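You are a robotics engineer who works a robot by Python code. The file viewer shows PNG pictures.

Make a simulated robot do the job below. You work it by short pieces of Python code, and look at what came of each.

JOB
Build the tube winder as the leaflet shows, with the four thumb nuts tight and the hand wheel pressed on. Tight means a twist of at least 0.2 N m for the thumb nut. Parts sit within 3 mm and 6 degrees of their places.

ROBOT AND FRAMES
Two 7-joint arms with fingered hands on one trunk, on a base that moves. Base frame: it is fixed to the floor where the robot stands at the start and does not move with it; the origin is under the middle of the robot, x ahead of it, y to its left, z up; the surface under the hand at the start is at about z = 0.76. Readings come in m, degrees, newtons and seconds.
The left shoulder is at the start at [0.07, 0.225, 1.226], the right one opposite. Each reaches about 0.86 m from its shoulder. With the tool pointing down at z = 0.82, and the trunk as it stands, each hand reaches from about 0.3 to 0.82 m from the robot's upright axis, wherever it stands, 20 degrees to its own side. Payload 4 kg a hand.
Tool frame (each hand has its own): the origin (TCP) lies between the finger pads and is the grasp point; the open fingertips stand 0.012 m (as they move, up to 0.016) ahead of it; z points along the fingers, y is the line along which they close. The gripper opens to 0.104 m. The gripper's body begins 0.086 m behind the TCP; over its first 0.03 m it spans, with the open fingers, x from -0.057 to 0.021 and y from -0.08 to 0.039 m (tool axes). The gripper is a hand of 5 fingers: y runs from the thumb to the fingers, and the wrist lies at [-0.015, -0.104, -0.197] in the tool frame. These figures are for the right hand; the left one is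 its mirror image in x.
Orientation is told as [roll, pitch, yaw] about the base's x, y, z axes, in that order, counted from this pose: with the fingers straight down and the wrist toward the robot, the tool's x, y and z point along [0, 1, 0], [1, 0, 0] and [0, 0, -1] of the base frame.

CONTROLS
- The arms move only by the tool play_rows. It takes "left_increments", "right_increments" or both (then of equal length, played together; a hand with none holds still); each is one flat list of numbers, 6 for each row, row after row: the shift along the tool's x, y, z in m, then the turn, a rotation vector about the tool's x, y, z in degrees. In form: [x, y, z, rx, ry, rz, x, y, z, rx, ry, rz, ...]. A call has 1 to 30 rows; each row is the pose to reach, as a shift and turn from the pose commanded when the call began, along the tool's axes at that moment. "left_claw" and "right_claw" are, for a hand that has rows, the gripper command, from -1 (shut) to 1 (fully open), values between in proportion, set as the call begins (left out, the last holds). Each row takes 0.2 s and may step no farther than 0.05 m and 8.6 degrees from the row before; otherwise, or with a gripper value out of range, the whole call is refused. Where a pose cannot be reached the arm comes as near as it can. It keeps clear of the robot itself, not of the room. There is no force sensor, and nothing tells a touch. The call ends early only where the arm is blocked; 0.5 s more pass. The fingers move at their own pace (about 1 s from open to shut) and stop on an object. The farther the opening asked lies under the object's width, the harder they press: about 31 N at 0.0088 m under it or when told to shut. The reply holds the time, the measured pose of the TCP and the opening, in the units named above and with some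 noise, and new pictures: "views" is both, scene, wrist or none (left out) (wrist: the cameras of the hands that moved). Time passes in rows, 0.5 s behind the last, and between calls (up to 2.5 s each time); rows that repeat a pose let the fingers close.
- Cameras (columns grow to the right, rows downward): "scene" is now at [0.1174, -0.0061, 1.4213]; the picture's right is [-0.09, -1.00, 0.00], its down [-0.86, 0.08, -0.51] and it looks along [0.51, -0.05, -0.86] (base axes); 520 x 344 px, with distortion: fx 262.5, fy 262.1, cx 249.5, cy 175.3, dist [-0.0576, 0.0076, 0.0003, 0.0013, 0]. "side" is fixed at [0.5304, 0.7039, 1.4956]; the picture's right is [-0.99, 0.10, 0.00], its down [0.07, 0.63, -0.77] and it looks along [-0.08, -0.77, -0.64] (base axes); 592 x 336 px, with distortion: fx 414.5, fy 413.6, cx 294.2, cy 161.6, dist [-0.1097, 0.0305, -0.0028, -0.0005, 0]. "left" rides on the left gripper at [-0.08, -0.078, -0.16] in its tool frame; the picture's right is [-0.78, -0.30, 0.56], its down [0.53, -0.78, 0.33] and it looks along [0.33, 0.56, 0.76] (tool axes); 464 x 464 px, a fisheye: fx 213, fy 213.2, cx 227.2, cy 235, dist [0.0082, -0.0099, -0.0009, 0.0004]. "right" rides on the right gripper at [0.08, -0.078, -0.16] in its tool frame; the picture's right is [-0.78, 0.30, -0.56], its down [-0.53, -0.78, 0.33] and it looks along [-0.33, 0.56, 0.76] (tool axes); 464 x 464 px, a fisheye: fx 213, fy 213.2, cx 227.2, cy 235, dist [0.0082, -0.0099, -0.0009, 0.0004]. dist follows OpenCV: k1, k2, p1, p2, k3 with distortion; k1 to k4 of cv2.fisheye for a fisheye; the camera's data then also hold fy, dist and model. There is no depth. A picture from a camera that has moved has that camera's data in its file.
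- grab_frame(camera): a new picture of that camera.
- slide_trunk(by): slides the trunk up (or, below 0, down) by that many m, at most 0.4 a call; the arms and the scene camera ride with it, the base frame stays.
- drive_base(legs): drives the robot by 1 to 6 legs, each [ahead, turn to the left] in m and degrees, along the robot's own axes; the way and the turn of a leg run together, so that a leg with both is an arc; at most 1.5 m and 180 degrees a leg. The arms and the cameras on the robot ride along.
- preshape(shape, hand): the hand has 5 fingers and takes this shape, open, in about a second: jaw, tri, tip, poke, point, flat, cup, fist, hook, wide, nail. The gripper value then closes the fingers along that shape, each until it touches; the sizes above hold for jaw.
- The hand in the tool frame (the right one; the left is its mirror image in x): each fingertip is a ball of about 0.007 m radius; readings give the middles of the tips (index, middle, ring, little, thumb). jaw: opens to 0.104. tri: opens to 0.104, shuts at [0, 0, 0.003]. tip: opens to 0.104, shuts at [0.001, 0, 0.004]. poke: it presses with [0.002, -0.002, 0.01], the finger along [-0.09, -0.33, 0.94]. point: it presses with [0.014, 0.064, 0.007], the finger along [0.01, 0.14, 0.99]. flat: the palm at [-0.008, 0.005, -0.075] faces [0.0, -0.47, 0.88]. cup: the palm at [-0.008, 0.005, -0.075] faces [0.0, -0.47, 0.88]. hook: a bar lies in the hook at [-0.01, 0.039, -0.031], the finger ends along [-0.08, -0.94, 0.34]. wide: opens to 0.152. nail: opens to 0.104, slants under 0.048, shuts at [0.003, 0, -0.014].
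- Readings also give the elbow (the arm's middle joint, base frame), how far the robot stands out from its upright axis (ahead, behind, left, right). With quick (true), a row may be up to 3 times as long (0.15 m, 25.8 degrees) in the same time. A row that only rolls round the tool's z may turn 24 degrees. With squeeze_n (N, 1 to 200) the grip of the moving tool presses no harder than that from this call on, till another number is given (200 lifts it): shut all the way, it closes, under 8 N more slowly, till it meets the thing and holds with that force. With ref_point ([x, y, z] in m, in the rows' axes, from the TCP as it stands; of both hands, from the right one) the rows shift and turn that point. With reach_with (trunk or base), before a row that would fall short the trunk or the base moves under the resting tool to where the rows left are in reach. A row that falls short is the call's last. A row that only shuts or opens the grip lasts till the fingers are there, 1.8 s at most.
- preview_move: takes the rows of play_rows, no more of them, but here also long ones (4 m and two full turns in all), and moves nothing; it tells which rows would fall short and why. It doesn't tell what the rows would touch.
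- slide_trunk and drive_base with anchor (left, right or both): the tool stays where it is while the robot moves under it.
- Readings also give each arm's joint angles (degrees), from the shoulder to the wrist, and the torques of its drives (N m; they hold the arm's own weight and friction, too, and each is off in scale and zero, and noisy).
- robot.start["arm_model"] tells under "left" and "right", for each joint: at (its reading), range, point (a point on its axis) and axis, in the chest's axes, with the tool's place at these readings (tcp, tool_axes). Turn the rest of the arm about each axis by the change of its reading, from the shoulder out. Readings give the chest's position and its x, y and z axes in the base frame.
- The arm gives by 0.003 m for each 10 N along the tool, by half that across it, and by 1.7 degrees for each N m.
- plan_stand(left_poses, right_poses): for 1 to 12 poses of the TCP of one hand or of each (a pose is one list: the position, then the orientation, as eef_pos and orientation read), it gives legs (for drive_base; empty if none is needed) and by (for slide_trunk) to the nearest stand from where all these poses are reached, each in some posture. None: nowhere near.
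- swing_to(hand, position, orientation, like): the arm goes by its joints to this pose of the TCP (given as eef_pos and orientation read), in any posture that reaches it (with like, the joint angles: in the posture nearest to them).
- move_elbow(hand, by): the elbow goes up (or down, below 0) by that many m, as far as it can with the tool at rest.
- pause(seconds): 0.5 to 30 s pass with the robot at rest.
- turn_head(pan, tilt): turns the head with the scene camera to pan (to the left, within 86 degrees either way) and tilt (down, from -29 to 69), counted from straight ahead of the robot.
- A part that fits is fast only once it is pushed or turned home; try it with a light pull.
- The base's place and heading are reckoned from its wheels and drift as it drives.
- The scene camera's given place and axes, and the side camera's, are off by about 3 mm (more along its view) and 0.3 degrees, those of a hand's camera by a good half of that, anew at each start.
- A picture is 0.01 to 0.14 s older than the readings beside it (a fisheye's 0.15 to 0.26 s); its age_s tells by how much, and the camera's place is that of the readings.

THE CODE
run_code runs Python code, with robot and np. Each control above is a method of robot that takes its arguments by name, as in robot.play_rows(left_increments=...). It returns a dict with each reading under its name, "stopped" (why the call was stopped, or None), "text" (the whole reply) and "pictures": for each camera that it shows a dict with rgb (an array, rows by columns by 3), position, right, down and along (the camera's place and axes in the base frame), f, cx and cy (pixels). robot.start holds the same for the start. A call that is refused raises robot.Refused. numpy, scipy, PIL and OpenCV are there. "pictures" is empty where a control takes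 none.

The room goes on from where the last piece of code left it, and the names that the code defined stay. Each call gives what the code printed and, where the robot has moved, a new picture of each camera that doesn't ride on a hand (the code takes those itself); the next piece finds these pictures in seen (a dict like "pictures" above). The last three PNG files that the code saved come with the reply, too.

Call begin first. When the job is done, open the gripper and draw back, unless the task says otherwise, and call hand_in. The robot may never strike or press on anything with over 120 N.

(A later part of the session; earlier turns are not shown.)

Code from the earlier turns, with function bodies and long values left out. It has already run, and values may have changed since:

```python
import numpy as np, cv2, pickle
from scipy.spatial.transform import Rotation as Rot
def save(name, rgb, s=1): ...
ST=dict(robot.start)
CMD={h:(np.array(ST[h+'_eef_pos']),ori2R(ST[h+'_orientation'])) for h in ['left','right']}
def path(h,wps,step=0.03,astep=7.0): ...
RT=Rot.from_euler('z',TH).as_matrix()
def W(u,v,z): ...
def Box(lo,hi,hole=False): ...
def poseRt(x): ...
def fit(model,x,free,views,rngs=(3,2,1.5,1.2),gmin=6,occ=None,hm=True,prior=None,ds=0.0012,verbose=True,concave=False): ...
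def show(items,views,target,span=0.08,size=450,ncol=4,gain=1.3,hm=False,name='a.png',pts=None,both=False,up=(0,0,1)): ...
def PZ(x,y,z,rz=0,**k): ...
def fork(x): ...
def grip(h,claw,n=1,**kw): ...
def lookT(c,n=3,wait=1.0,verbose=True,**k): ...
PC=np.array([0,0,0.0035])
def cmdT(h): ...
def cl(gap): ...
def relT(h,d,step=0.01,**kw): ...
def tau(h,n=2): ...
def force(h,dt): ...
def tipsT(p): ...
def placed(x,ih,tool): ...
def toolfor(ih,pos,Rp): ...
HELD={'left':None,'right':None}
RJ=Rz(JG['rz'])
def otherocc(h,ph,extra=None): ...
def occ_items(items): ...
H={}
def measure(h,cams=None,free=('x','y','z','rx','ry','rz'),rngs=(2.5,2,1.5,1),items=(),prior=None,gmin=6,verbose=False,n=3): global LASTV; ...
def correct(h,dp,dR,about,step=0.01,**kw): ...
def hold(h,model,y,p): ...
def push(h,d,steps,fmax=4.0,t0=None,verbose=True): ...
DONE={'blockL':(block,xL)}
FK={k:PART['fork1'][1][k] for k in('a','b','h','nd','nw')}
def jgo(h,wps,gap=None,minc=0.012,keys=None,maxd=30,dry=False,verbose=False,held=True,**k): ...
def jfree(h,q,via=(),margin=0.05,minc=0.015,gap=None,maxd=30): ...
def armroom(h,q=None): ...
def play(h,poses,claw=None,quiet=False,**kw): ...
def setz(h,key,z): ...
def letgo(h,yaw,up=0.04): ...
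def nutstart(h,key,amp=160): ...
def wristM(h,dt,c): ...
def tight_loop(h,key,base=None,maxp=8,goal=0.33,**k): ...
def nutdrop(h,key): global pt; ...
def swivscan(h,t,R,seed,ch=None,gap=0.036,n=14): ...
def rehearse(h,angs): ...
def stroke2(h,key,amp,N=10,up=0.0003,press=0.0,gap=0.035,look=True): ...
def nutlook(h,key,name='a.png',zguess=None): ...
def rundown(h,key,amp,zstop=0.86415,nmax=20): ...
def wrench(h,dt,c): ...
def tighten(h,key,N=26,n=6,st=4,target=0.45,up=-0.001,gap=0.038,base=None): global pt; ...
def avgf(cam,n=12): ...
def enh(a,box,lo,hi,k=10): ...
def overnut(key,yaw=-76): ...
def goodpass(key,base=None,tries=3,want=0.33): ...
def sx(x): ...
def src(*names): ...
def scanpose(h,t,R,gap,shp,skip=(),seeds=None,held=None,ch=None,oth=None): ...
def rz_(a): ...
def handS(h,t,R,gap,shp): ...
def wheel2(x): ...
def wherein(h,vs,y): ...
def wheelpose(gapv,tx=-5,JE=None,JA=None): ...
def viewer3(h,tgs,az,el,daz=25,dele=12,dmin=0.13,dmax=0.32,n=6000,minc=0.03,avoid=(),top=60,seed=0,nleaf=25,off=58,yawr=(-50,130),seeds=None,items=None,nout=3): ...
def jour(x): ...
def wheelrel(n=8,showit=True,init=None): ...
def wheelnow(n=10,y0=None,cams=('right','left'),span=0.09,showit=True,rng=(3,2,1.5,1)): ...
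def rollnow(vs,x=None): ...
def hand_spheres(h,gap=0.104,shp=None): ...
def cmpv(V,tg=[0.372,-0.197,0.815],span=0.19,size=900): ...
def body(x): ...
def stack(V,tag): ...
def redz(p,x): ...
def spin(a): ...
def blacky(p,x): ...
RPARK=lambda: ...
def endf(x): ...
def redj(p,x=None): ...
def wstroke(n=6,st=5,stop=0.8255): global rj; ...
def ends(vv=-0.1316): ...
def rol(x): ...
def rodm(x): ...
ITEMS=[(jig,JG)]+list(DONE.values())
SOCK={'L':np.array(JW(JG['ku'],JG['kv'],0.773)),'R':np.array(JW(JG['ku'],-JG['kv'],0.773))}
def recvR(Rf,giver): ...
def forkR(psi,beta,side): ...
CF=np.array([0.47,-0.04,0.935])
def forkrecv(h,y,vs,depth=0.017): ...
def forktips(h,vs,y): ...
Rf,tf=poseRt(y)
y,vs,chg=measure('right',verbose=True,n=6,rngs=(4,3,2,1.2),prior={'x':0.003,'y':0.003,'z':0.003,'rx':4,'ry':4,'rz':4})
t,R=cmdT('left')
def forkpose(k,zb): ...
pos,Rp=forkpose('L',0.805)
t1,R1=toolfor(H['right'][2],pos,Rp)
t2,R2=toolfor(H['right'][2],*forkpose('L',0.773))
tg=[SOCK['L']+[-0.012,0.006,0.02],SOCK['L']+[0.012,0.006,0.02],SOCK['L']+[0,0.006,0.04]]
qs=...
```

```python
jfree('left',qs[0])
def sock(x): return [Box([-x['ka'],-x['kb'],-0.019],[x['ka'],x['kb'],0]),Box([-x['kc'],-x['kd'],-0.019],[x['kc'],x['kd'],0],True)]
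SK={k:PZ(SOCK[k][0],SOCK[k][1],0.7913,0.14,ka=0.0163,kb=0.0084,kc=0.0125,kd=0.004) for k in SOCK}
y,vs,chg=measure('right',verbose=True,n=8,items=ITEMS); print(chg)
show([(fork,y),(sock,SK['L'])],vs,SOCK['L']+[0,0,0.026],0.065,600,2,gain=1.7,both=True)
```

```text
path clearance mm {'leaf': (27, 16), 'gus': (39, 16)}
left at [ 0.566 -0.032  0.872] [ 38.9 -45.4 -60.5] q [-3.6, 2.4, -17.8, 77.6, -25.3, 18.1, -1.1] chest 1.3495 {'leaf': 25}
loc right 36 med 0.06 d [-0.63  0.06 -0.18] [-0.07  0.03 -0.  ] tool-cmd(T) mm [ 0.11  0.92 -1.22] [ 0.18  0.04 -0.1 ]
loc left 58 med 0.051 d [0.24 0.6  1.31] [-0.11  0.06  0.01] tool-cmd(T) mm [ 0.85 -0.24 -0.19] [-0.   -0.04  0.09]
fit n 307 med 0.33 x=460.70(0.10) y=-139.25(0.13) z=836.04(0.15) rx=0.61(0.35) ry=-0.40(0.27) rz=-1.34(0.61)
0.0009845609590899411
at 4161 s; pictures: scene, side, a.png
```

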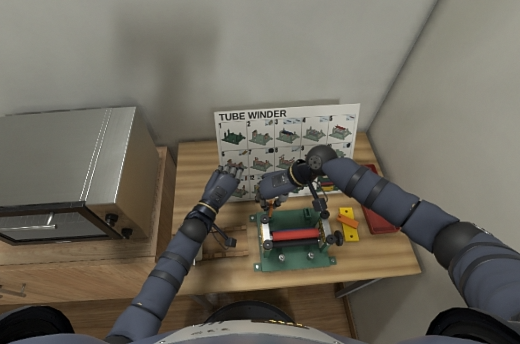

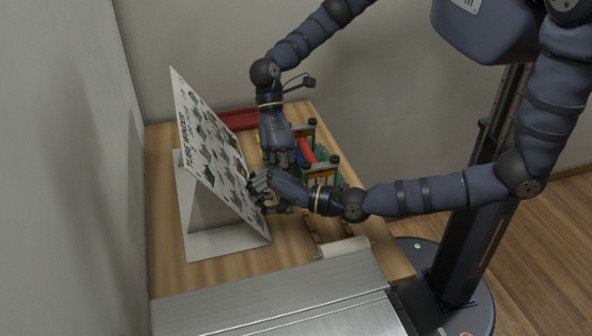

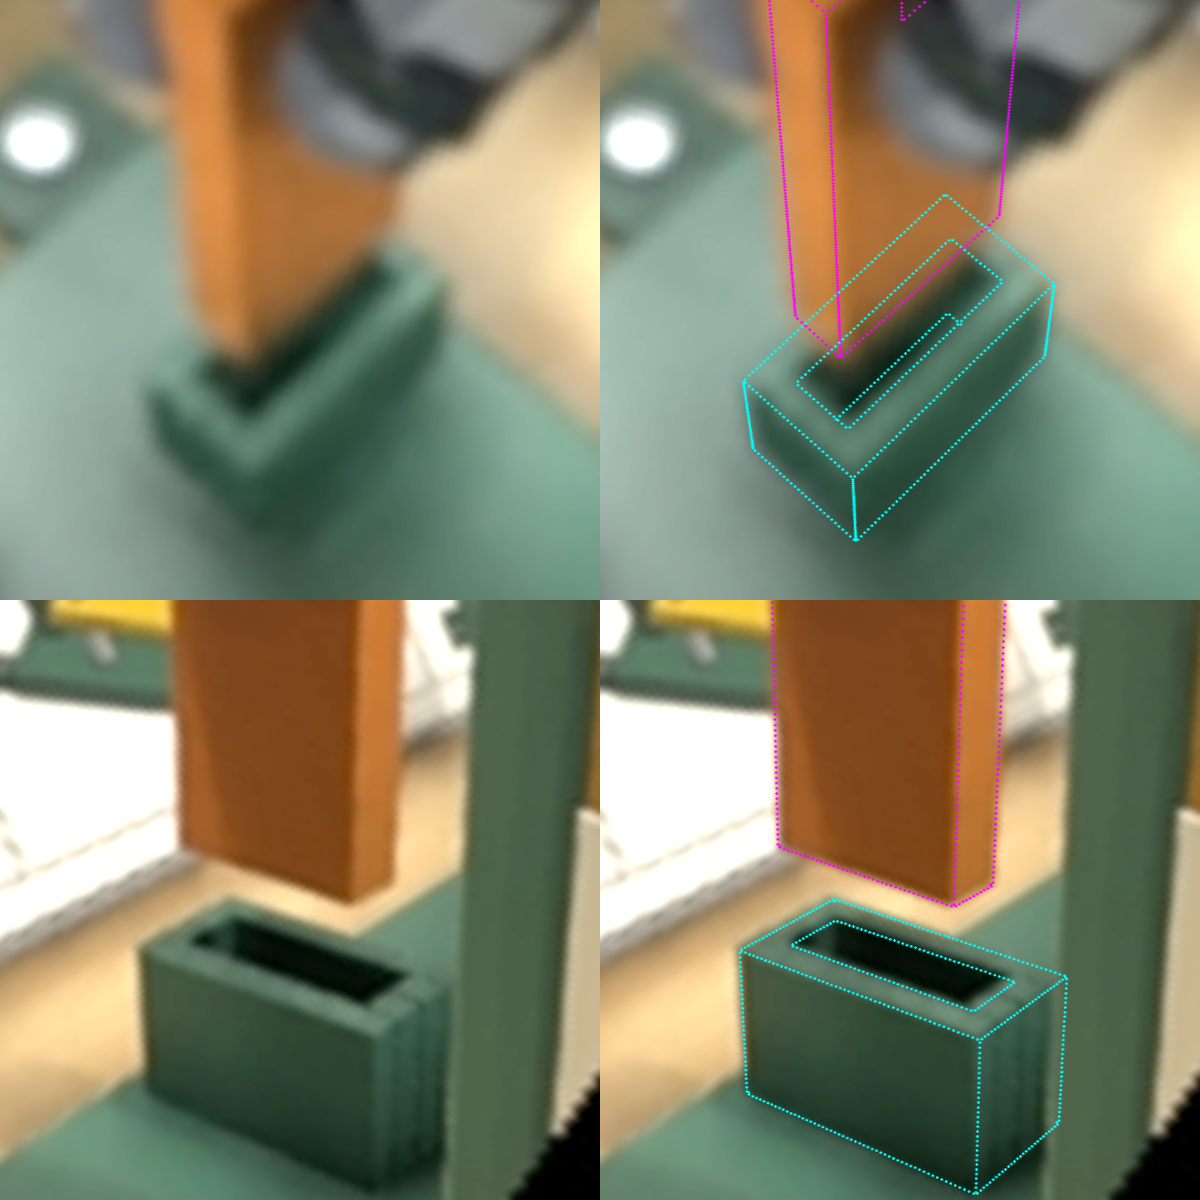

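```python
def fitsock(k,h,vs,y,free=('x','y','z'),rngs=(2,1.5,1),verbose=True):
    oc=otherocc(h,vs[0],occ_items([(fork,y)]+list(DONE.values())))
    return fit(sock,SK[k],list(free),vs,rngs=rngs,occ=oc,gmin=4,prior={'x':0.001,'y':0.001,'z':0.001,'rz':0.5},verbose=verbose)
s=fitsock('L','right',vs,y,('x','y','z','ka','kb','kc','kd')); SK['L']=s
def forkalign(k,h,dz,n=4,tol=0.0004,gain=0.75):
    for i in range(n+1):
        y,vs,chg=measure(h,n=6,items=ITEMS,rngs=(2,1.5,1)); s=fitsock(k,h,vs,y,verbose=False)
        _,Rp=forkpose(k,0); Rf,tf=poseRt(y); foot=tf+Rf@[-y['a'],0,y['h']/2]; tg=poseRt(s)[1]+[0,0,dz]
        dR=Rp@Rf.T; rv=np.degrees(Rot.from_matrix(dR).as_rotvec()); dp=tg-foot
        print('need mm',np.round(dp*1000,2),'deg',np.round(rv,2),'socket',np.round(poseRt(s)[1]*1000,1),'in-hand',round(chg*1000,2),'room',round(armroom(h),3))
        if (np.abs(dp[:2]).max()<tol and abs(dp[2])<0.0015 and np.abs(rv[:2]).max()<0.8 and abs(rv[2])<1.0) or i==n: break
        g=1.0 if np.abs(dp).max()>0.003 else gain
        correct(h,dp*[gain,gain,g],Rot.from_rotvec(np.radians(rv)*gain).as_matrix(),foot,minc=-0.003,skip=('held','jig'))
    show([(fork,y),(sock,s)],vs,SOCK[k]+[0,0,0.022],0.055,600,2,gain=1.7,both=True)
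    return y,vs,s
y,vs,s=forkalign('L','right',0.003)
```

```text
fit n 376 med 0.17 x=459.85(0.14) y=-136.49(0.13) z=791.90(0.11) ka=16.14(0.14) kb=8.48(0.14) kc=12.18(0.26) kd=4.27(0.15)
need mm [-1.55 -2.39 -8.31] deg [-2.19  0.46  1.97] socket [ 459.8 -136.5  791.9] in-hand 0.59 room 0.086
need mm [-0.21 -0.74 -0.77] deg [-0.21  0.18  0.38] socket [ 459.9 -136.6  791.7] in-hand 0.27 room 0.091
need mm [-0.41  0.74 -0.22] deg [-0.09  0.27  0.25] socket [ 459.9 -136.5  791.8] in-hand 0.21 room 0.09
need mm [1.11 0.27 0.03] deg [ 0.65 -1.27 -1.12] socket [ 459.9 -136.6  791.8] in-hand 0.32 room 0.093
need mm [-0.08 -0.18 -0.58] deg [0.17 0.75 0.83] socket [ 460.  -136.7  791.7] in-hand 0.22 room 0.089
at 4168 s; pictures: scene, side, a.png
```

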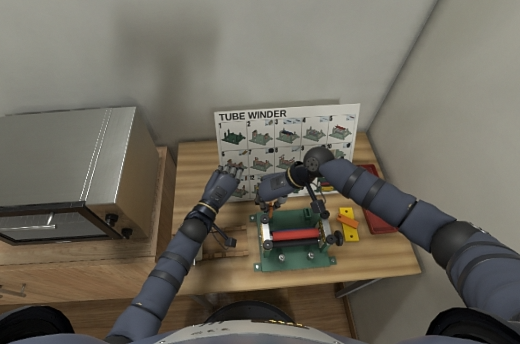

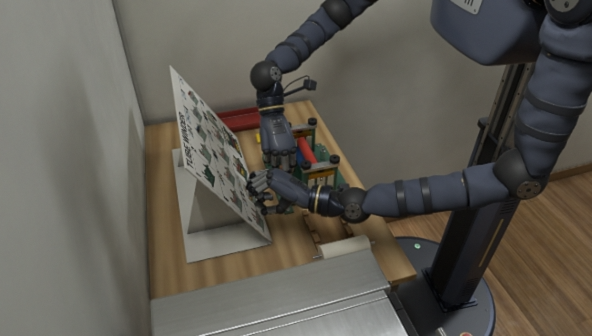

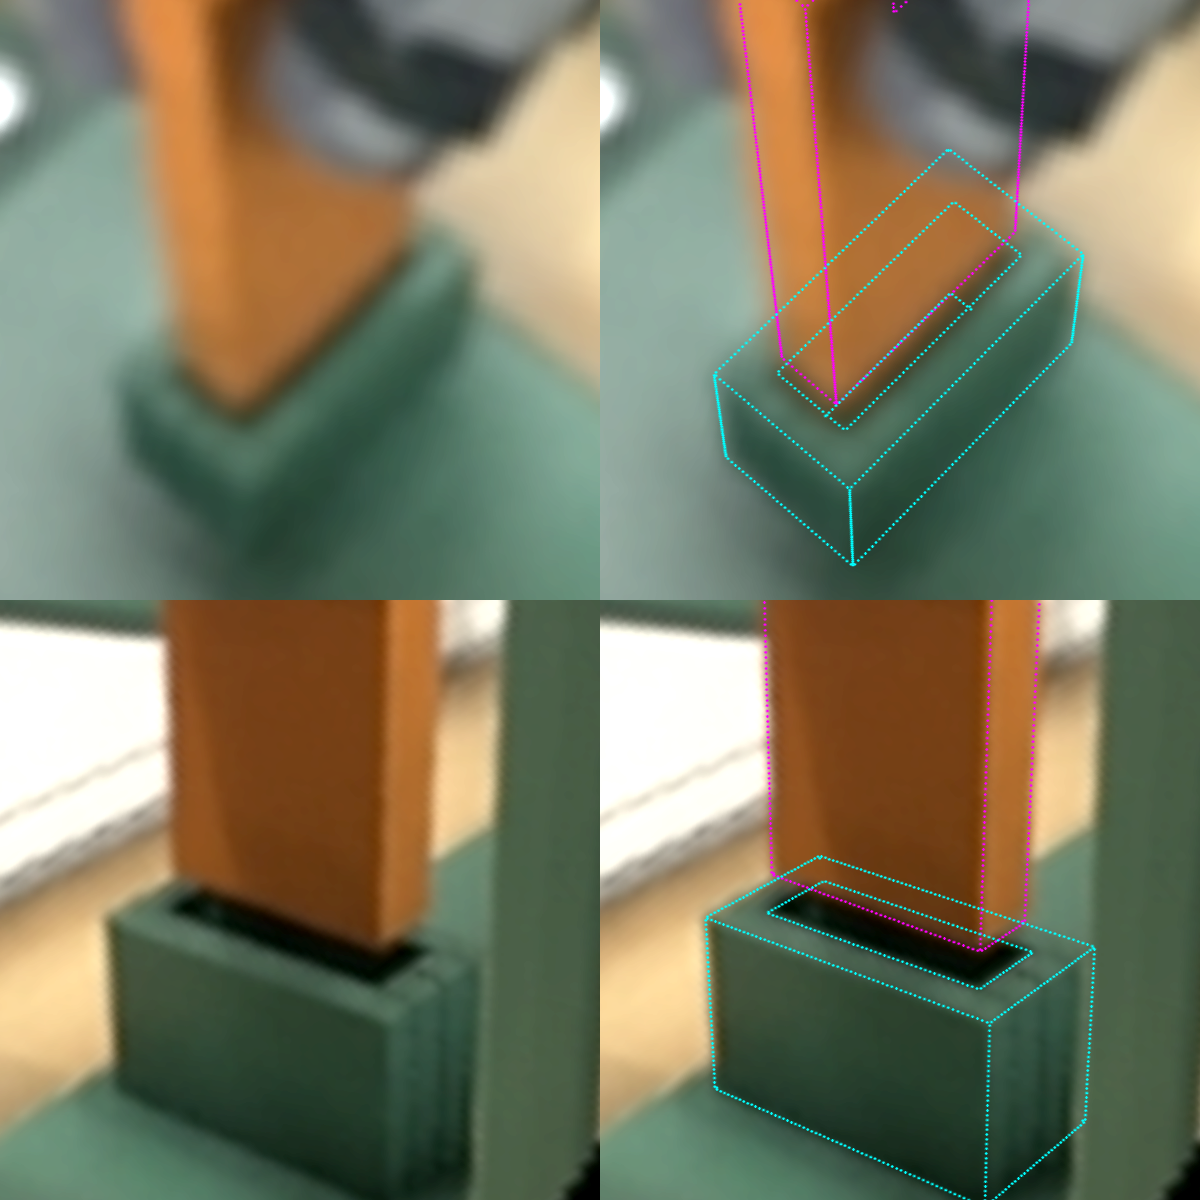

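```python
T0R=tau('right',3)
ok,tot=push('right',[0,0,-1],[0.0025,0.0012,0.0012,0.0012,0.002,0.002,0.002,0.002],fmax=4.0,t0=T0R)
def forknow(k,h,n=6,span=0.075,y0=None):
    oc0=[(sock,SK[k])]+list(DONE.values())
    y,vs,chg=measure(h,n=n,items=oc0,rngs=(3,2,1.5,1),prior={'x':0.002,'y':0.002,'z':0.003,'rx':2,'ry':2,'rz':2})
    Rf,tf=poseRt(y); foot=tf+Rf@[-y['a'],0,y['h']/2]; _,Rp=forkpose(k,0)
    print('foot vs socket top',np.round((foot-poseRt(SK[k])[1])*1000,1),'tilt',np.round(np.degrees(Rot.from_matrix(Rf@Rp.T).as_rotvec()),1),'in-hand',round(chg*1000,1))
    show([(fork,y),(sock,SK[k])],vs,SOCK[k]+[0,0,0.035],span,600,2,gain=1.7,both=True); return y,vs
y,vs=forknow('L','right',span=0.09)
```

```text
2.5 mm F [-0.  -0.3  0.2] lag [1.6 0.1 0. ] gap 0.001
  3.7 mm F [-0.5 -0.3 -0.8] lag [0.7 0.9 0. ] gap 0.0021
  4.9 mm F [-0.6 -0.2 -3.4] lag [1.2 1.3 0.7] gap 0.0022
  6.1 mm F [ 0.1 -0.7 -5.1] lag [0.9 0.3 1.7] gap 0.0024
foot vs socket top [-0.1 -0.4  0.2] tilt [-1.7  0.3 -0.8] in-hand 1.8
at 4174 s; pictures: scene, side, a.png
```

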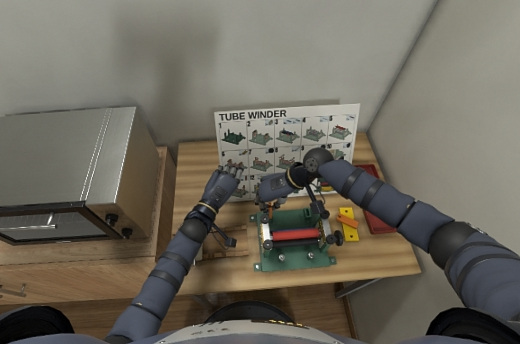

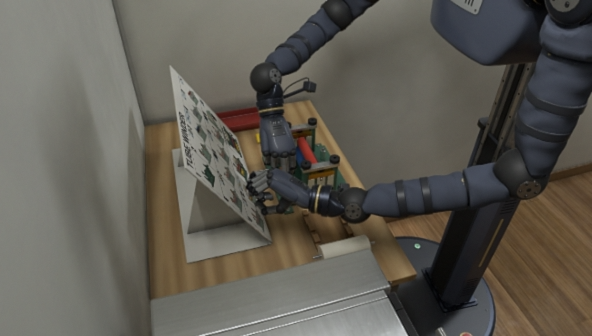

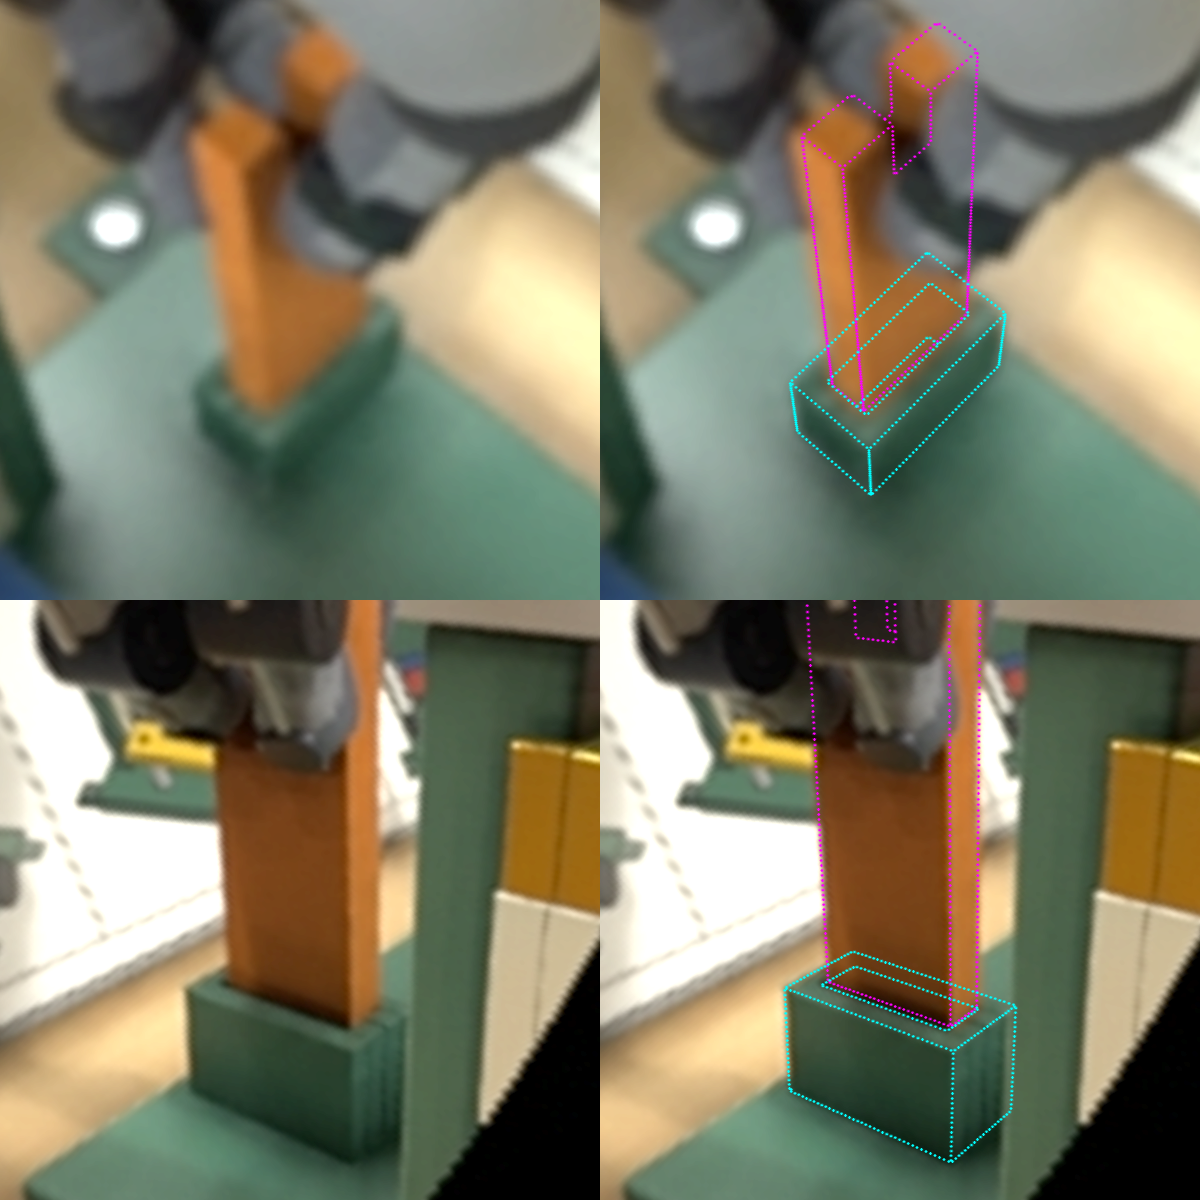

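```python
vs=[lookT('right',12,0.5,False),lookT('left',12,0,False)]
show([(sock,SK['L'])],vs,SOCK['L']+[0,0,0.020],0.038,650,2,gain=2.4,both=True)
```

```text
at 4175 s; pictures: scene, side, a.png
```

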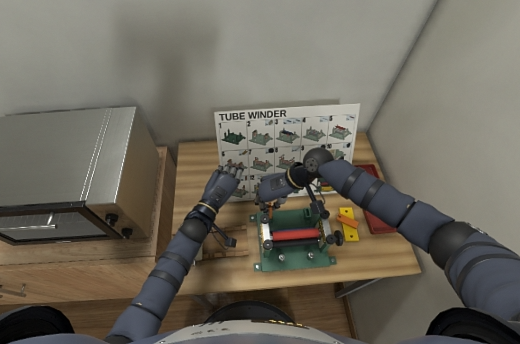

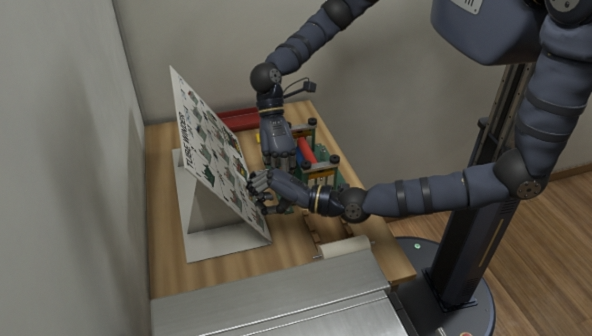

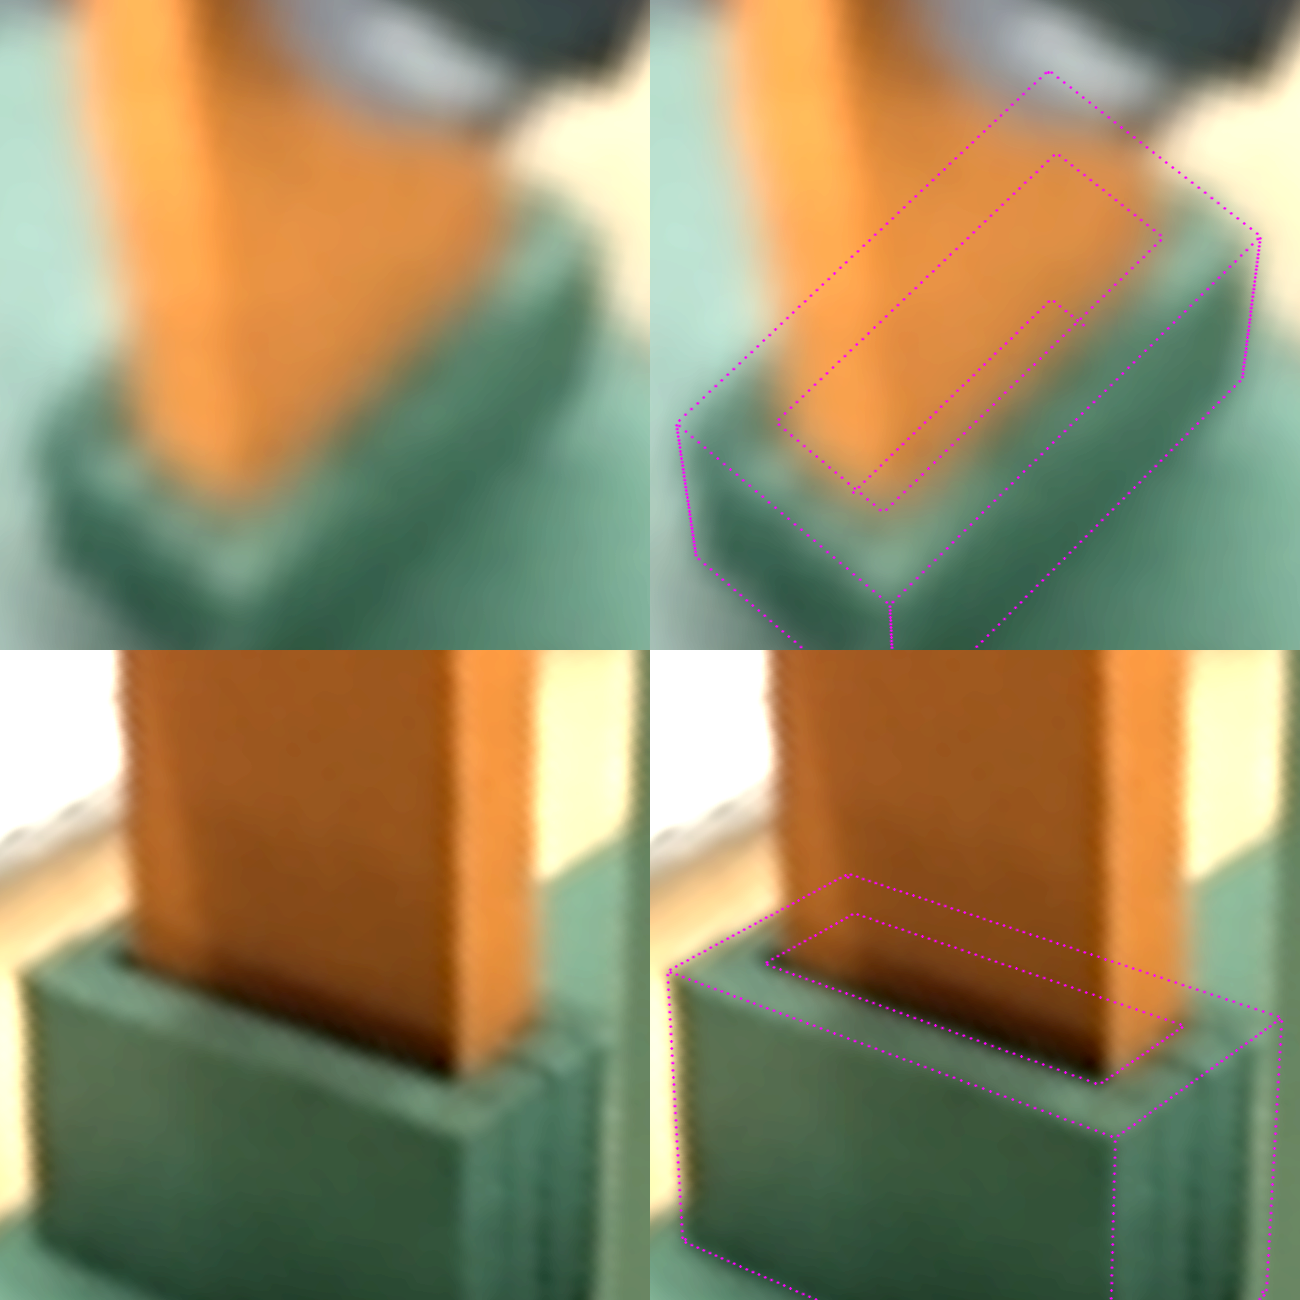

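```python
relT('right',[0,0.0006,0.0042],minc=-0.02,skip=('held','jig'),quiet=True)
y,vs=forknow('L','right',span=0.06)
show([(fork,y),(sock,SK['L'])],vs,SOCK['L']+[0,0,0.020],0.038,650,2,gain=2.0,both=True)
```

```text
foot vs socket top [-0.2 -0.2  0.6] tilt [-1.2 -0.3 -0.7] in-hand 0.8
at 4176 s; pictures: scene, side, a.png
```

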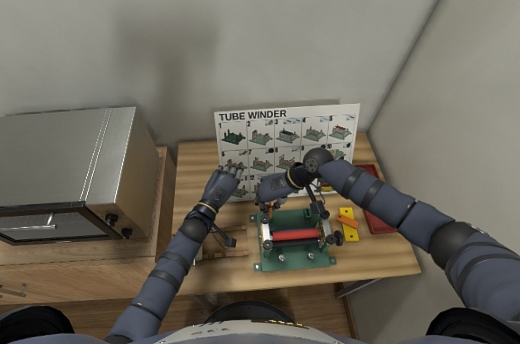

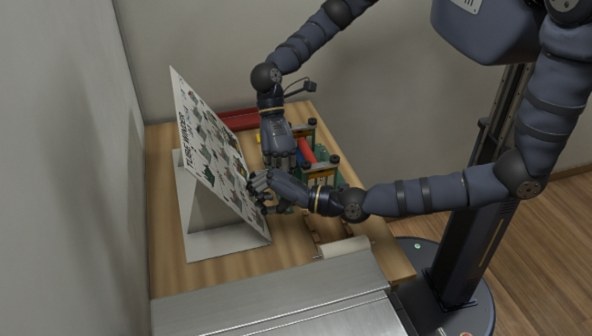

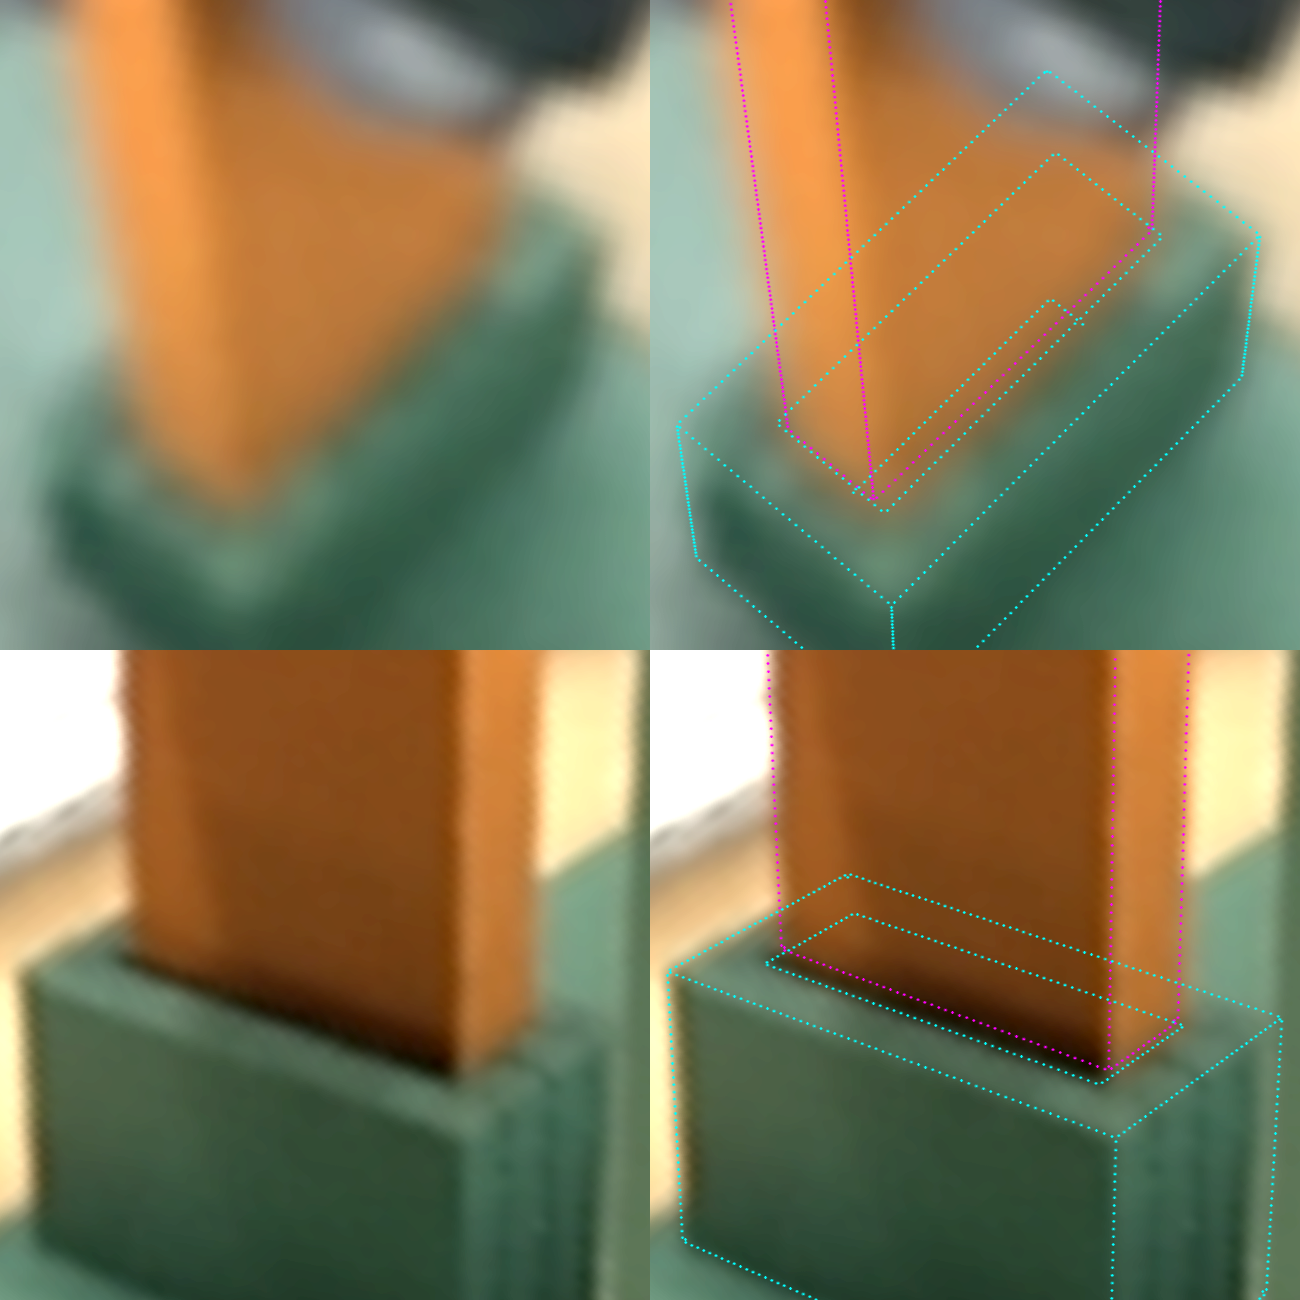

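```python
def hz(h,v=None):
    v=v or lookT(h,4,0.5,False); print('cmd',np.round(cmdT(h)[0]*1000,1),'true',np.round(v['true'][0]*1000,1),'F',np.round(force(h,tau(h,2)-T0R),1),'gap',ST[h+'_finger_gap']); return v
hz('right',vs[0])
fr=[vs[1]]
for i in range(2):
    relT('right',[0,0,0.002],minc=-0.02,skip=('held','jig'),quiet=True); hz('right'); fr.append(lookT('left',8,0,False))
save('a.png',np.hstack([show([],[v],SOCK['L']+[0,0,0.045],0.085,600,1,gain=1.8,name=None) for v in fr]))
```

```text
cmd [ 458.5 -135.4  846.7] true [ 458.  -134.6  844.7] F [-0.3 -0.1  0.2] gap 0.0028
cmd [ 458.5 -135.4  848.7] true [ 458.4 -134.9  847.6] F [-0.1  0.1  0.1] gap 0.0028
cmd [ 458.5 -135.4  850.7] true [ 458.4 -134.5  849.7] F [-0.1  0.   0.1] gap 0.0028
at 4181 s; pictures: scene, side, a.png
```

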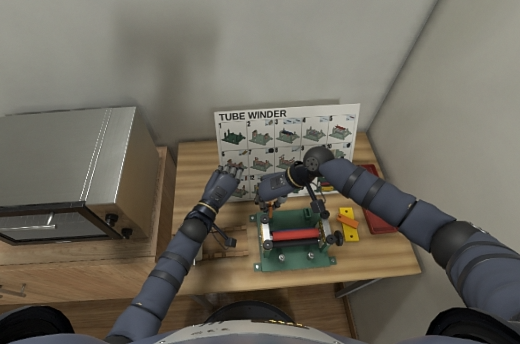

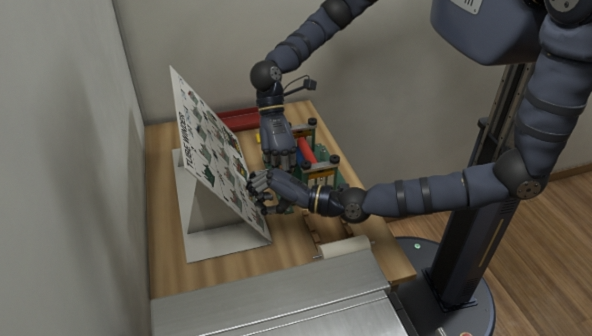

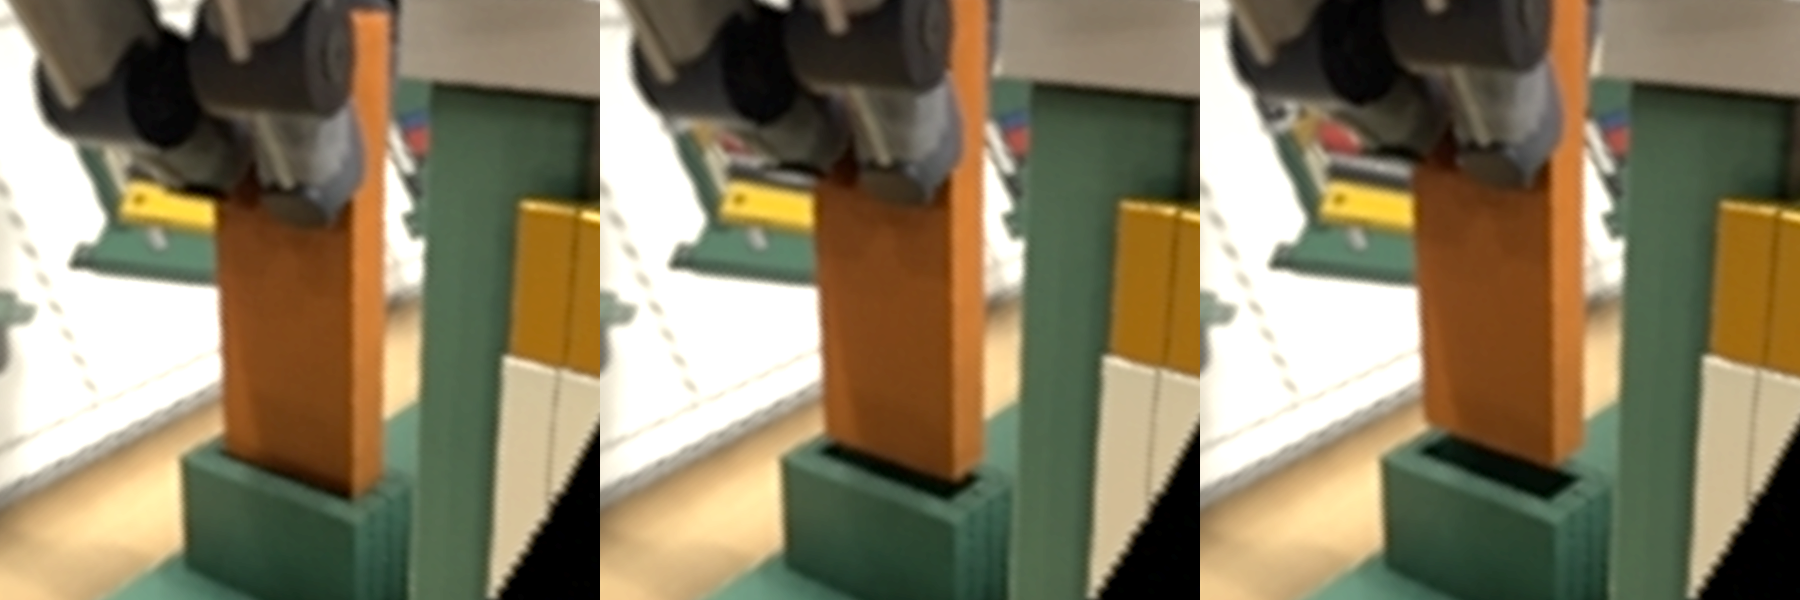

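```python
def forkalign(k,h,dz,n=4,tol=0.0004,gain=0.7,bias=(0,0),showit=True):
    for i in range(n+1):
        y,vs,chg=measure(h,n=6,items=[(sock,SK[k])]+list(DONE.values()),rngs=(2.5,2,1.5,1)); s=fitsock(k,h,vs,y,verbose=False)
        _,Rp=forkpose(k,0); Rf,tf=poseRt(y); foot=tf+Rf@[-y['a'],0,y['h']/2]; tg=poseRt(s)[1]+[bias[0],bias[1],dz]
        dR=Rp@Rf.T; rv=np.degrees(Rot.from_matrix(dR).as_rotvec()); dp=tg-foot
        print('need mm',np.round(dp*1000,2),'deg',np.round(rv,2),'socket',np.round(poseRt(s)[1]*1000,1),'in-hand',round(chg*1000,2),'room',round(armroom(h),3))
        if (np.abs(dp[:2]).max()<tol and abs(dp[2])<0.0015 and np.abs(rv[:2]).max()<1.0 and abs(rv[2])<1.2) or i==n: break
        g=1.0 if np.abs(dp).max()>0.003 else gain
        correct(h,dp*[gain,gain,g],Rot.from_rotvec(np.radians(rv)*gain*(np.abs(rv)>0.6)).as_matrix(),foot,minc=-0.003,skip=('held','jig'))
    if showit: show([(fork,y),(sock,s)],vs,SOCK[k]+[0,0,0.022],0.045,600,2,gain=1.7,both=True)
    return y,vs,s
def wiggle(h,r,n=8,dz=0.0):
    p0,R0_=CMD[h]; P=[(p0+RT@np.array([r*np.cos(a),r*np.sin(a),-dz*(i+1)/n]),R0_) for i,a in enumerate(np.arange(n)*2*np.pi/n)]+[(p0+RT@np.array([0,0,-dz]),R0_)]
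    play(h,P,quiet=True)
y,vs,s=forkalign('L','right',0.003,n=5,bias=(0.0003,0.0004))
T0R=tau('right',3)
ok,tot=push('right',[0,0,-1],[0.002,0.0012,0.001,0.001,0.001,0.0015,0.002,0.002],fmax=2.0,t0=T0R); print(ok,tot)
v=hz('right'); pl=lookT('left',8,0,False)
show([(sock,SK['L'])],[v,pl],SOCK['L']+[0,0,0.030],0.06,600,2,gain=1.8,name='b.png')
```

```text
need mm [ 0.6   0.55 -1.96] deg [ 1.38 -0.17  0.61] socket [ 459.9 -136.5  791.9] in-hand 0.62 room 0.091
need mm [ 0.46  0.88 -0.95] deg [ 0.35 -0.24  0.6 ] socket [ 459.9 -136.5  791.8] in-hand 0.29 room 0.09
need mm [-0.15 -0.    0.62] deg [-0.21  0.42 -0.08] socket [ 460.  -136.7  791.7] in-hand 0.6 room 0.091
  2.0 mm F [-0.2  0.  -0.5] lag [ 1.  -0.1 -0.1] gap 0.0017
  3.2 mm F [-0.1  0.2 -0.1] lag [ 2.1 -0.  -1.8] gap 0.0018
  4.2 mm F [-0.2 -0.1  0. ] lag [ 0.9 -0.1 -1.9] gap 0.0021
  5.2 mm F [ 0.   0.3 -0.6] lag [ 0.7 -1.5 -1.6] gap 0.0021
  6.2 mm F [-0.1 -0.2  0.2] lag [ 0.7 -0.7 -1.1] gap 0.0021
  7.7 mm F [-0.4 -0.1  0.1] lag [ 0.3  0.3 -1.2] gap 0.0021
  9.7 mm F [-0.4 -0.1  0.6] lag [ 0.5 -1.1 -1.4] gap 0.0007
  11.7 mm F [-0.2  0.3 -0. ] lag [-0.6  0.2 -1.1] gap 0.0007
True 0.0117
cmd [ 459.2 -135.3  837. ] true [ 459.1 -134.9  835.7] F [-0.   0.2 -0.2] gap 0.0
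at 4197 s; pictures: scene, side, a.png, b.png
```

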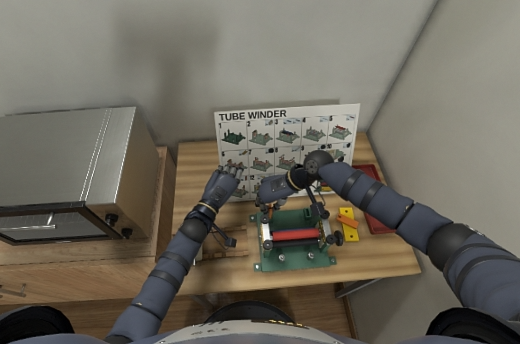

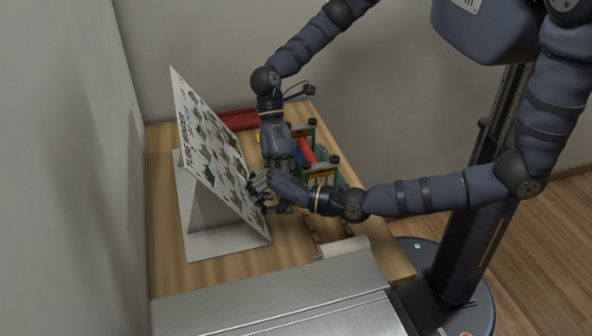

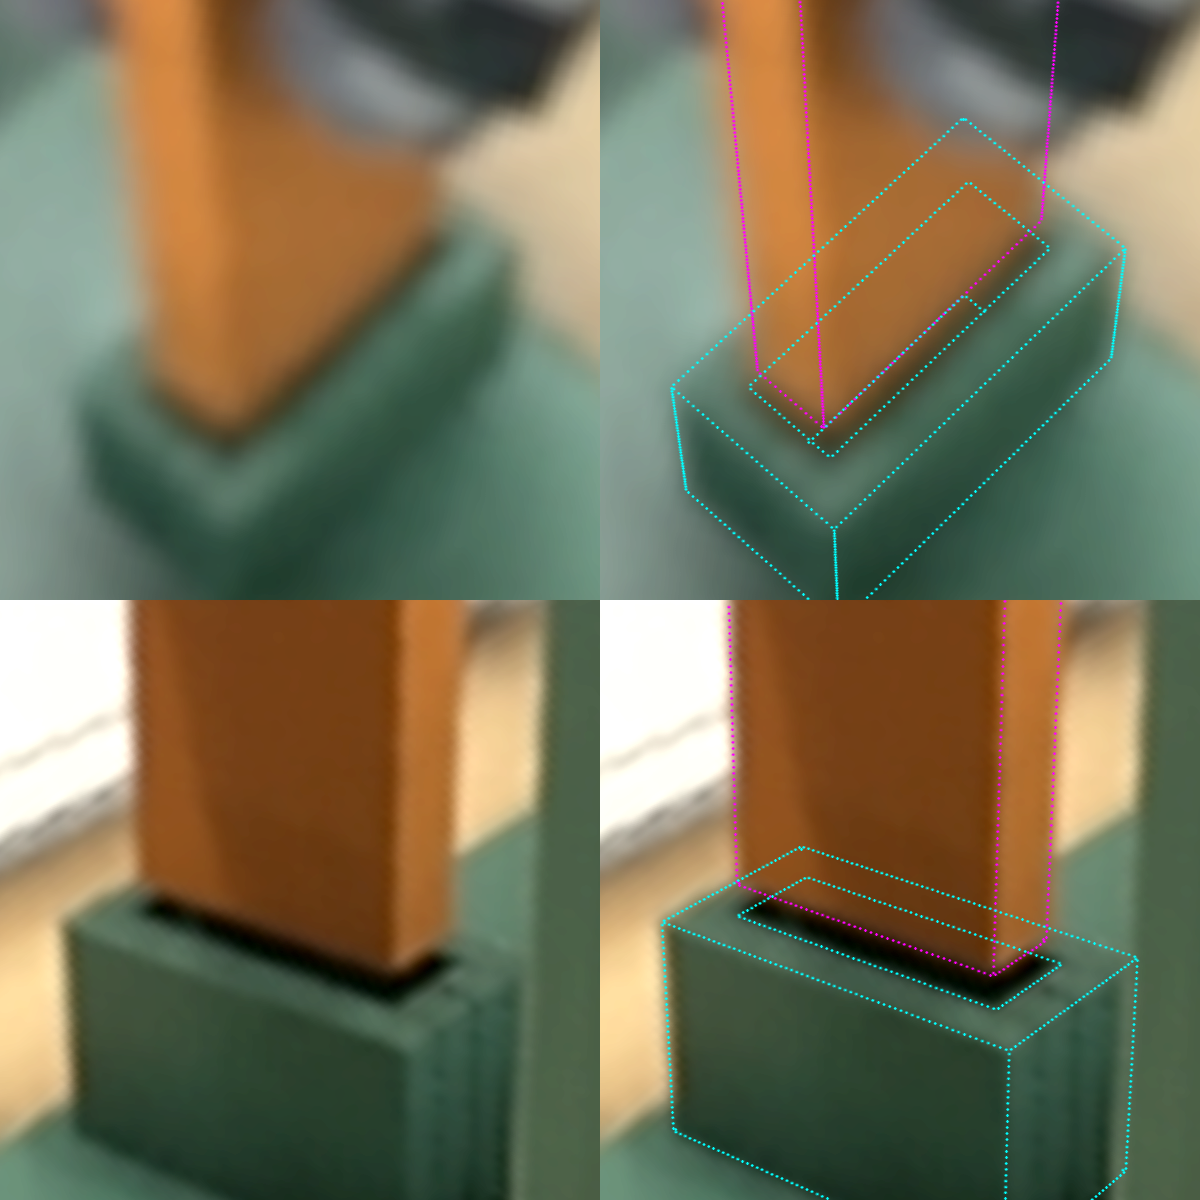

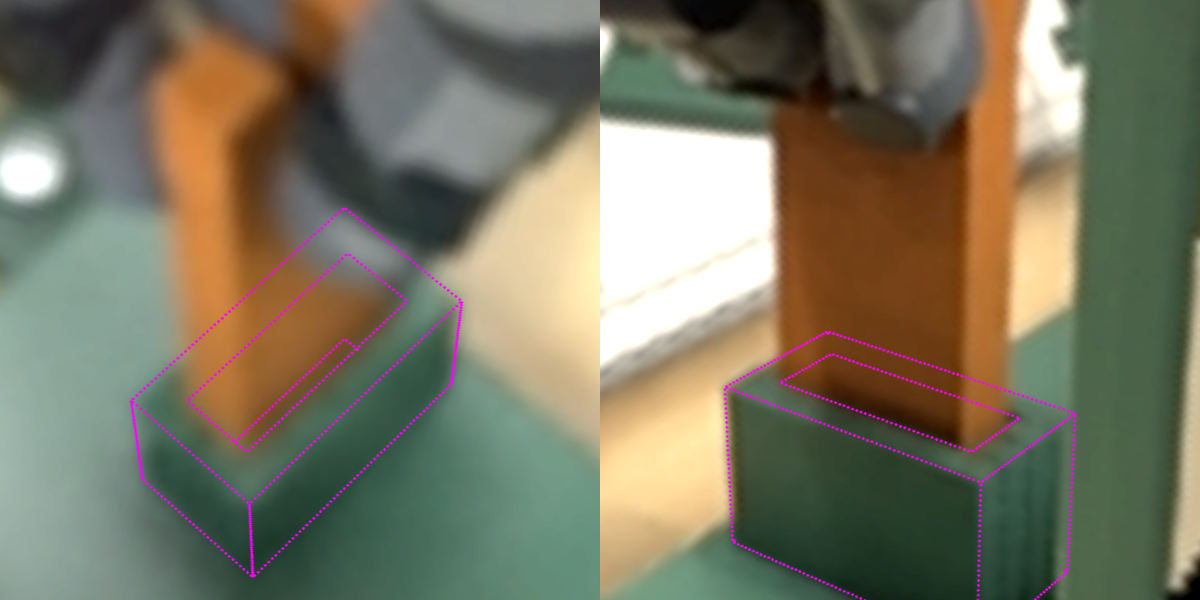

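```python
ok,tot=push('right',[0,0,-1],[0.003,0.002,0.002,0.0015,0.001,0.001,0.001,0.001,0.001,0.001,0.001],fmax=6.0,t0=T0R); print(ok,tot)
v=hz('right'); pl=lookT('left',8,0,False)
y=placed(H['right'][1],H['right'][2],v['true']); Rf,tf=poseRt(y); print('foot',np.round((tf+Rf@[-y['a'],0,y['h']/2]-poseRt(SK['L'])[1])*1000,1))
show([(fork,y),(sock,SK['L'])],[v,pl],SOCK['L']+[0,0,0.035],0.09,600,2,gain=1.8,both=True)
```

```text
3.0 mm F [-0.1  0.2 -0.4] lag [ 1.1 -0.4 -0.9] gap 0.0
  5.0 mm F [-0.1 -0.1  0.3] lag [ 0.6 -1.1  0.9] gap 0.0
  7.0 mm F [-0.1  0.1  0.1] lag [-0.3 -0.5  0.9] gap 0.0
  8.5 mm F [-0.   0.3 -0.9] lag [ 0.8 -0.9  0.4] gap 0.0
  9.5 mm F [-0.1  0.   0.6] lag [ 1.9  1.2 -0.4] gap 0.0
  10.5 mm F [ 0.   0.5 -0.3] lag [1.6 0.1 0.3] gap 0.0
  11.5 mm F [-0.3  0.4 -0.2] lag [-0.2  0.4  0.2] gap 0.003
  12.5 mm F [ 0.   0.3 -2.3] lag [1.4 0.2 0.9] gap 0.0031
  13.5 mm F [ 0.6  1.2 -5.3] lag [0.4 0.6 2.2] gap 0.0021
  14.5 mm F [ 0.8  0.7 -6.6] lag [0.5 0.1 3. ] gap 0.0021
False 0.014500000000000006
cmd [ 459.2 -135.3  822.5] true [ 459.2 -134.5  824.3] F [ 0.5  0.6 -6.5] gap 0.0021
foot [  1.1   0.7 -20.6]
at 4208 s; pictures: scene, side, a.png
```

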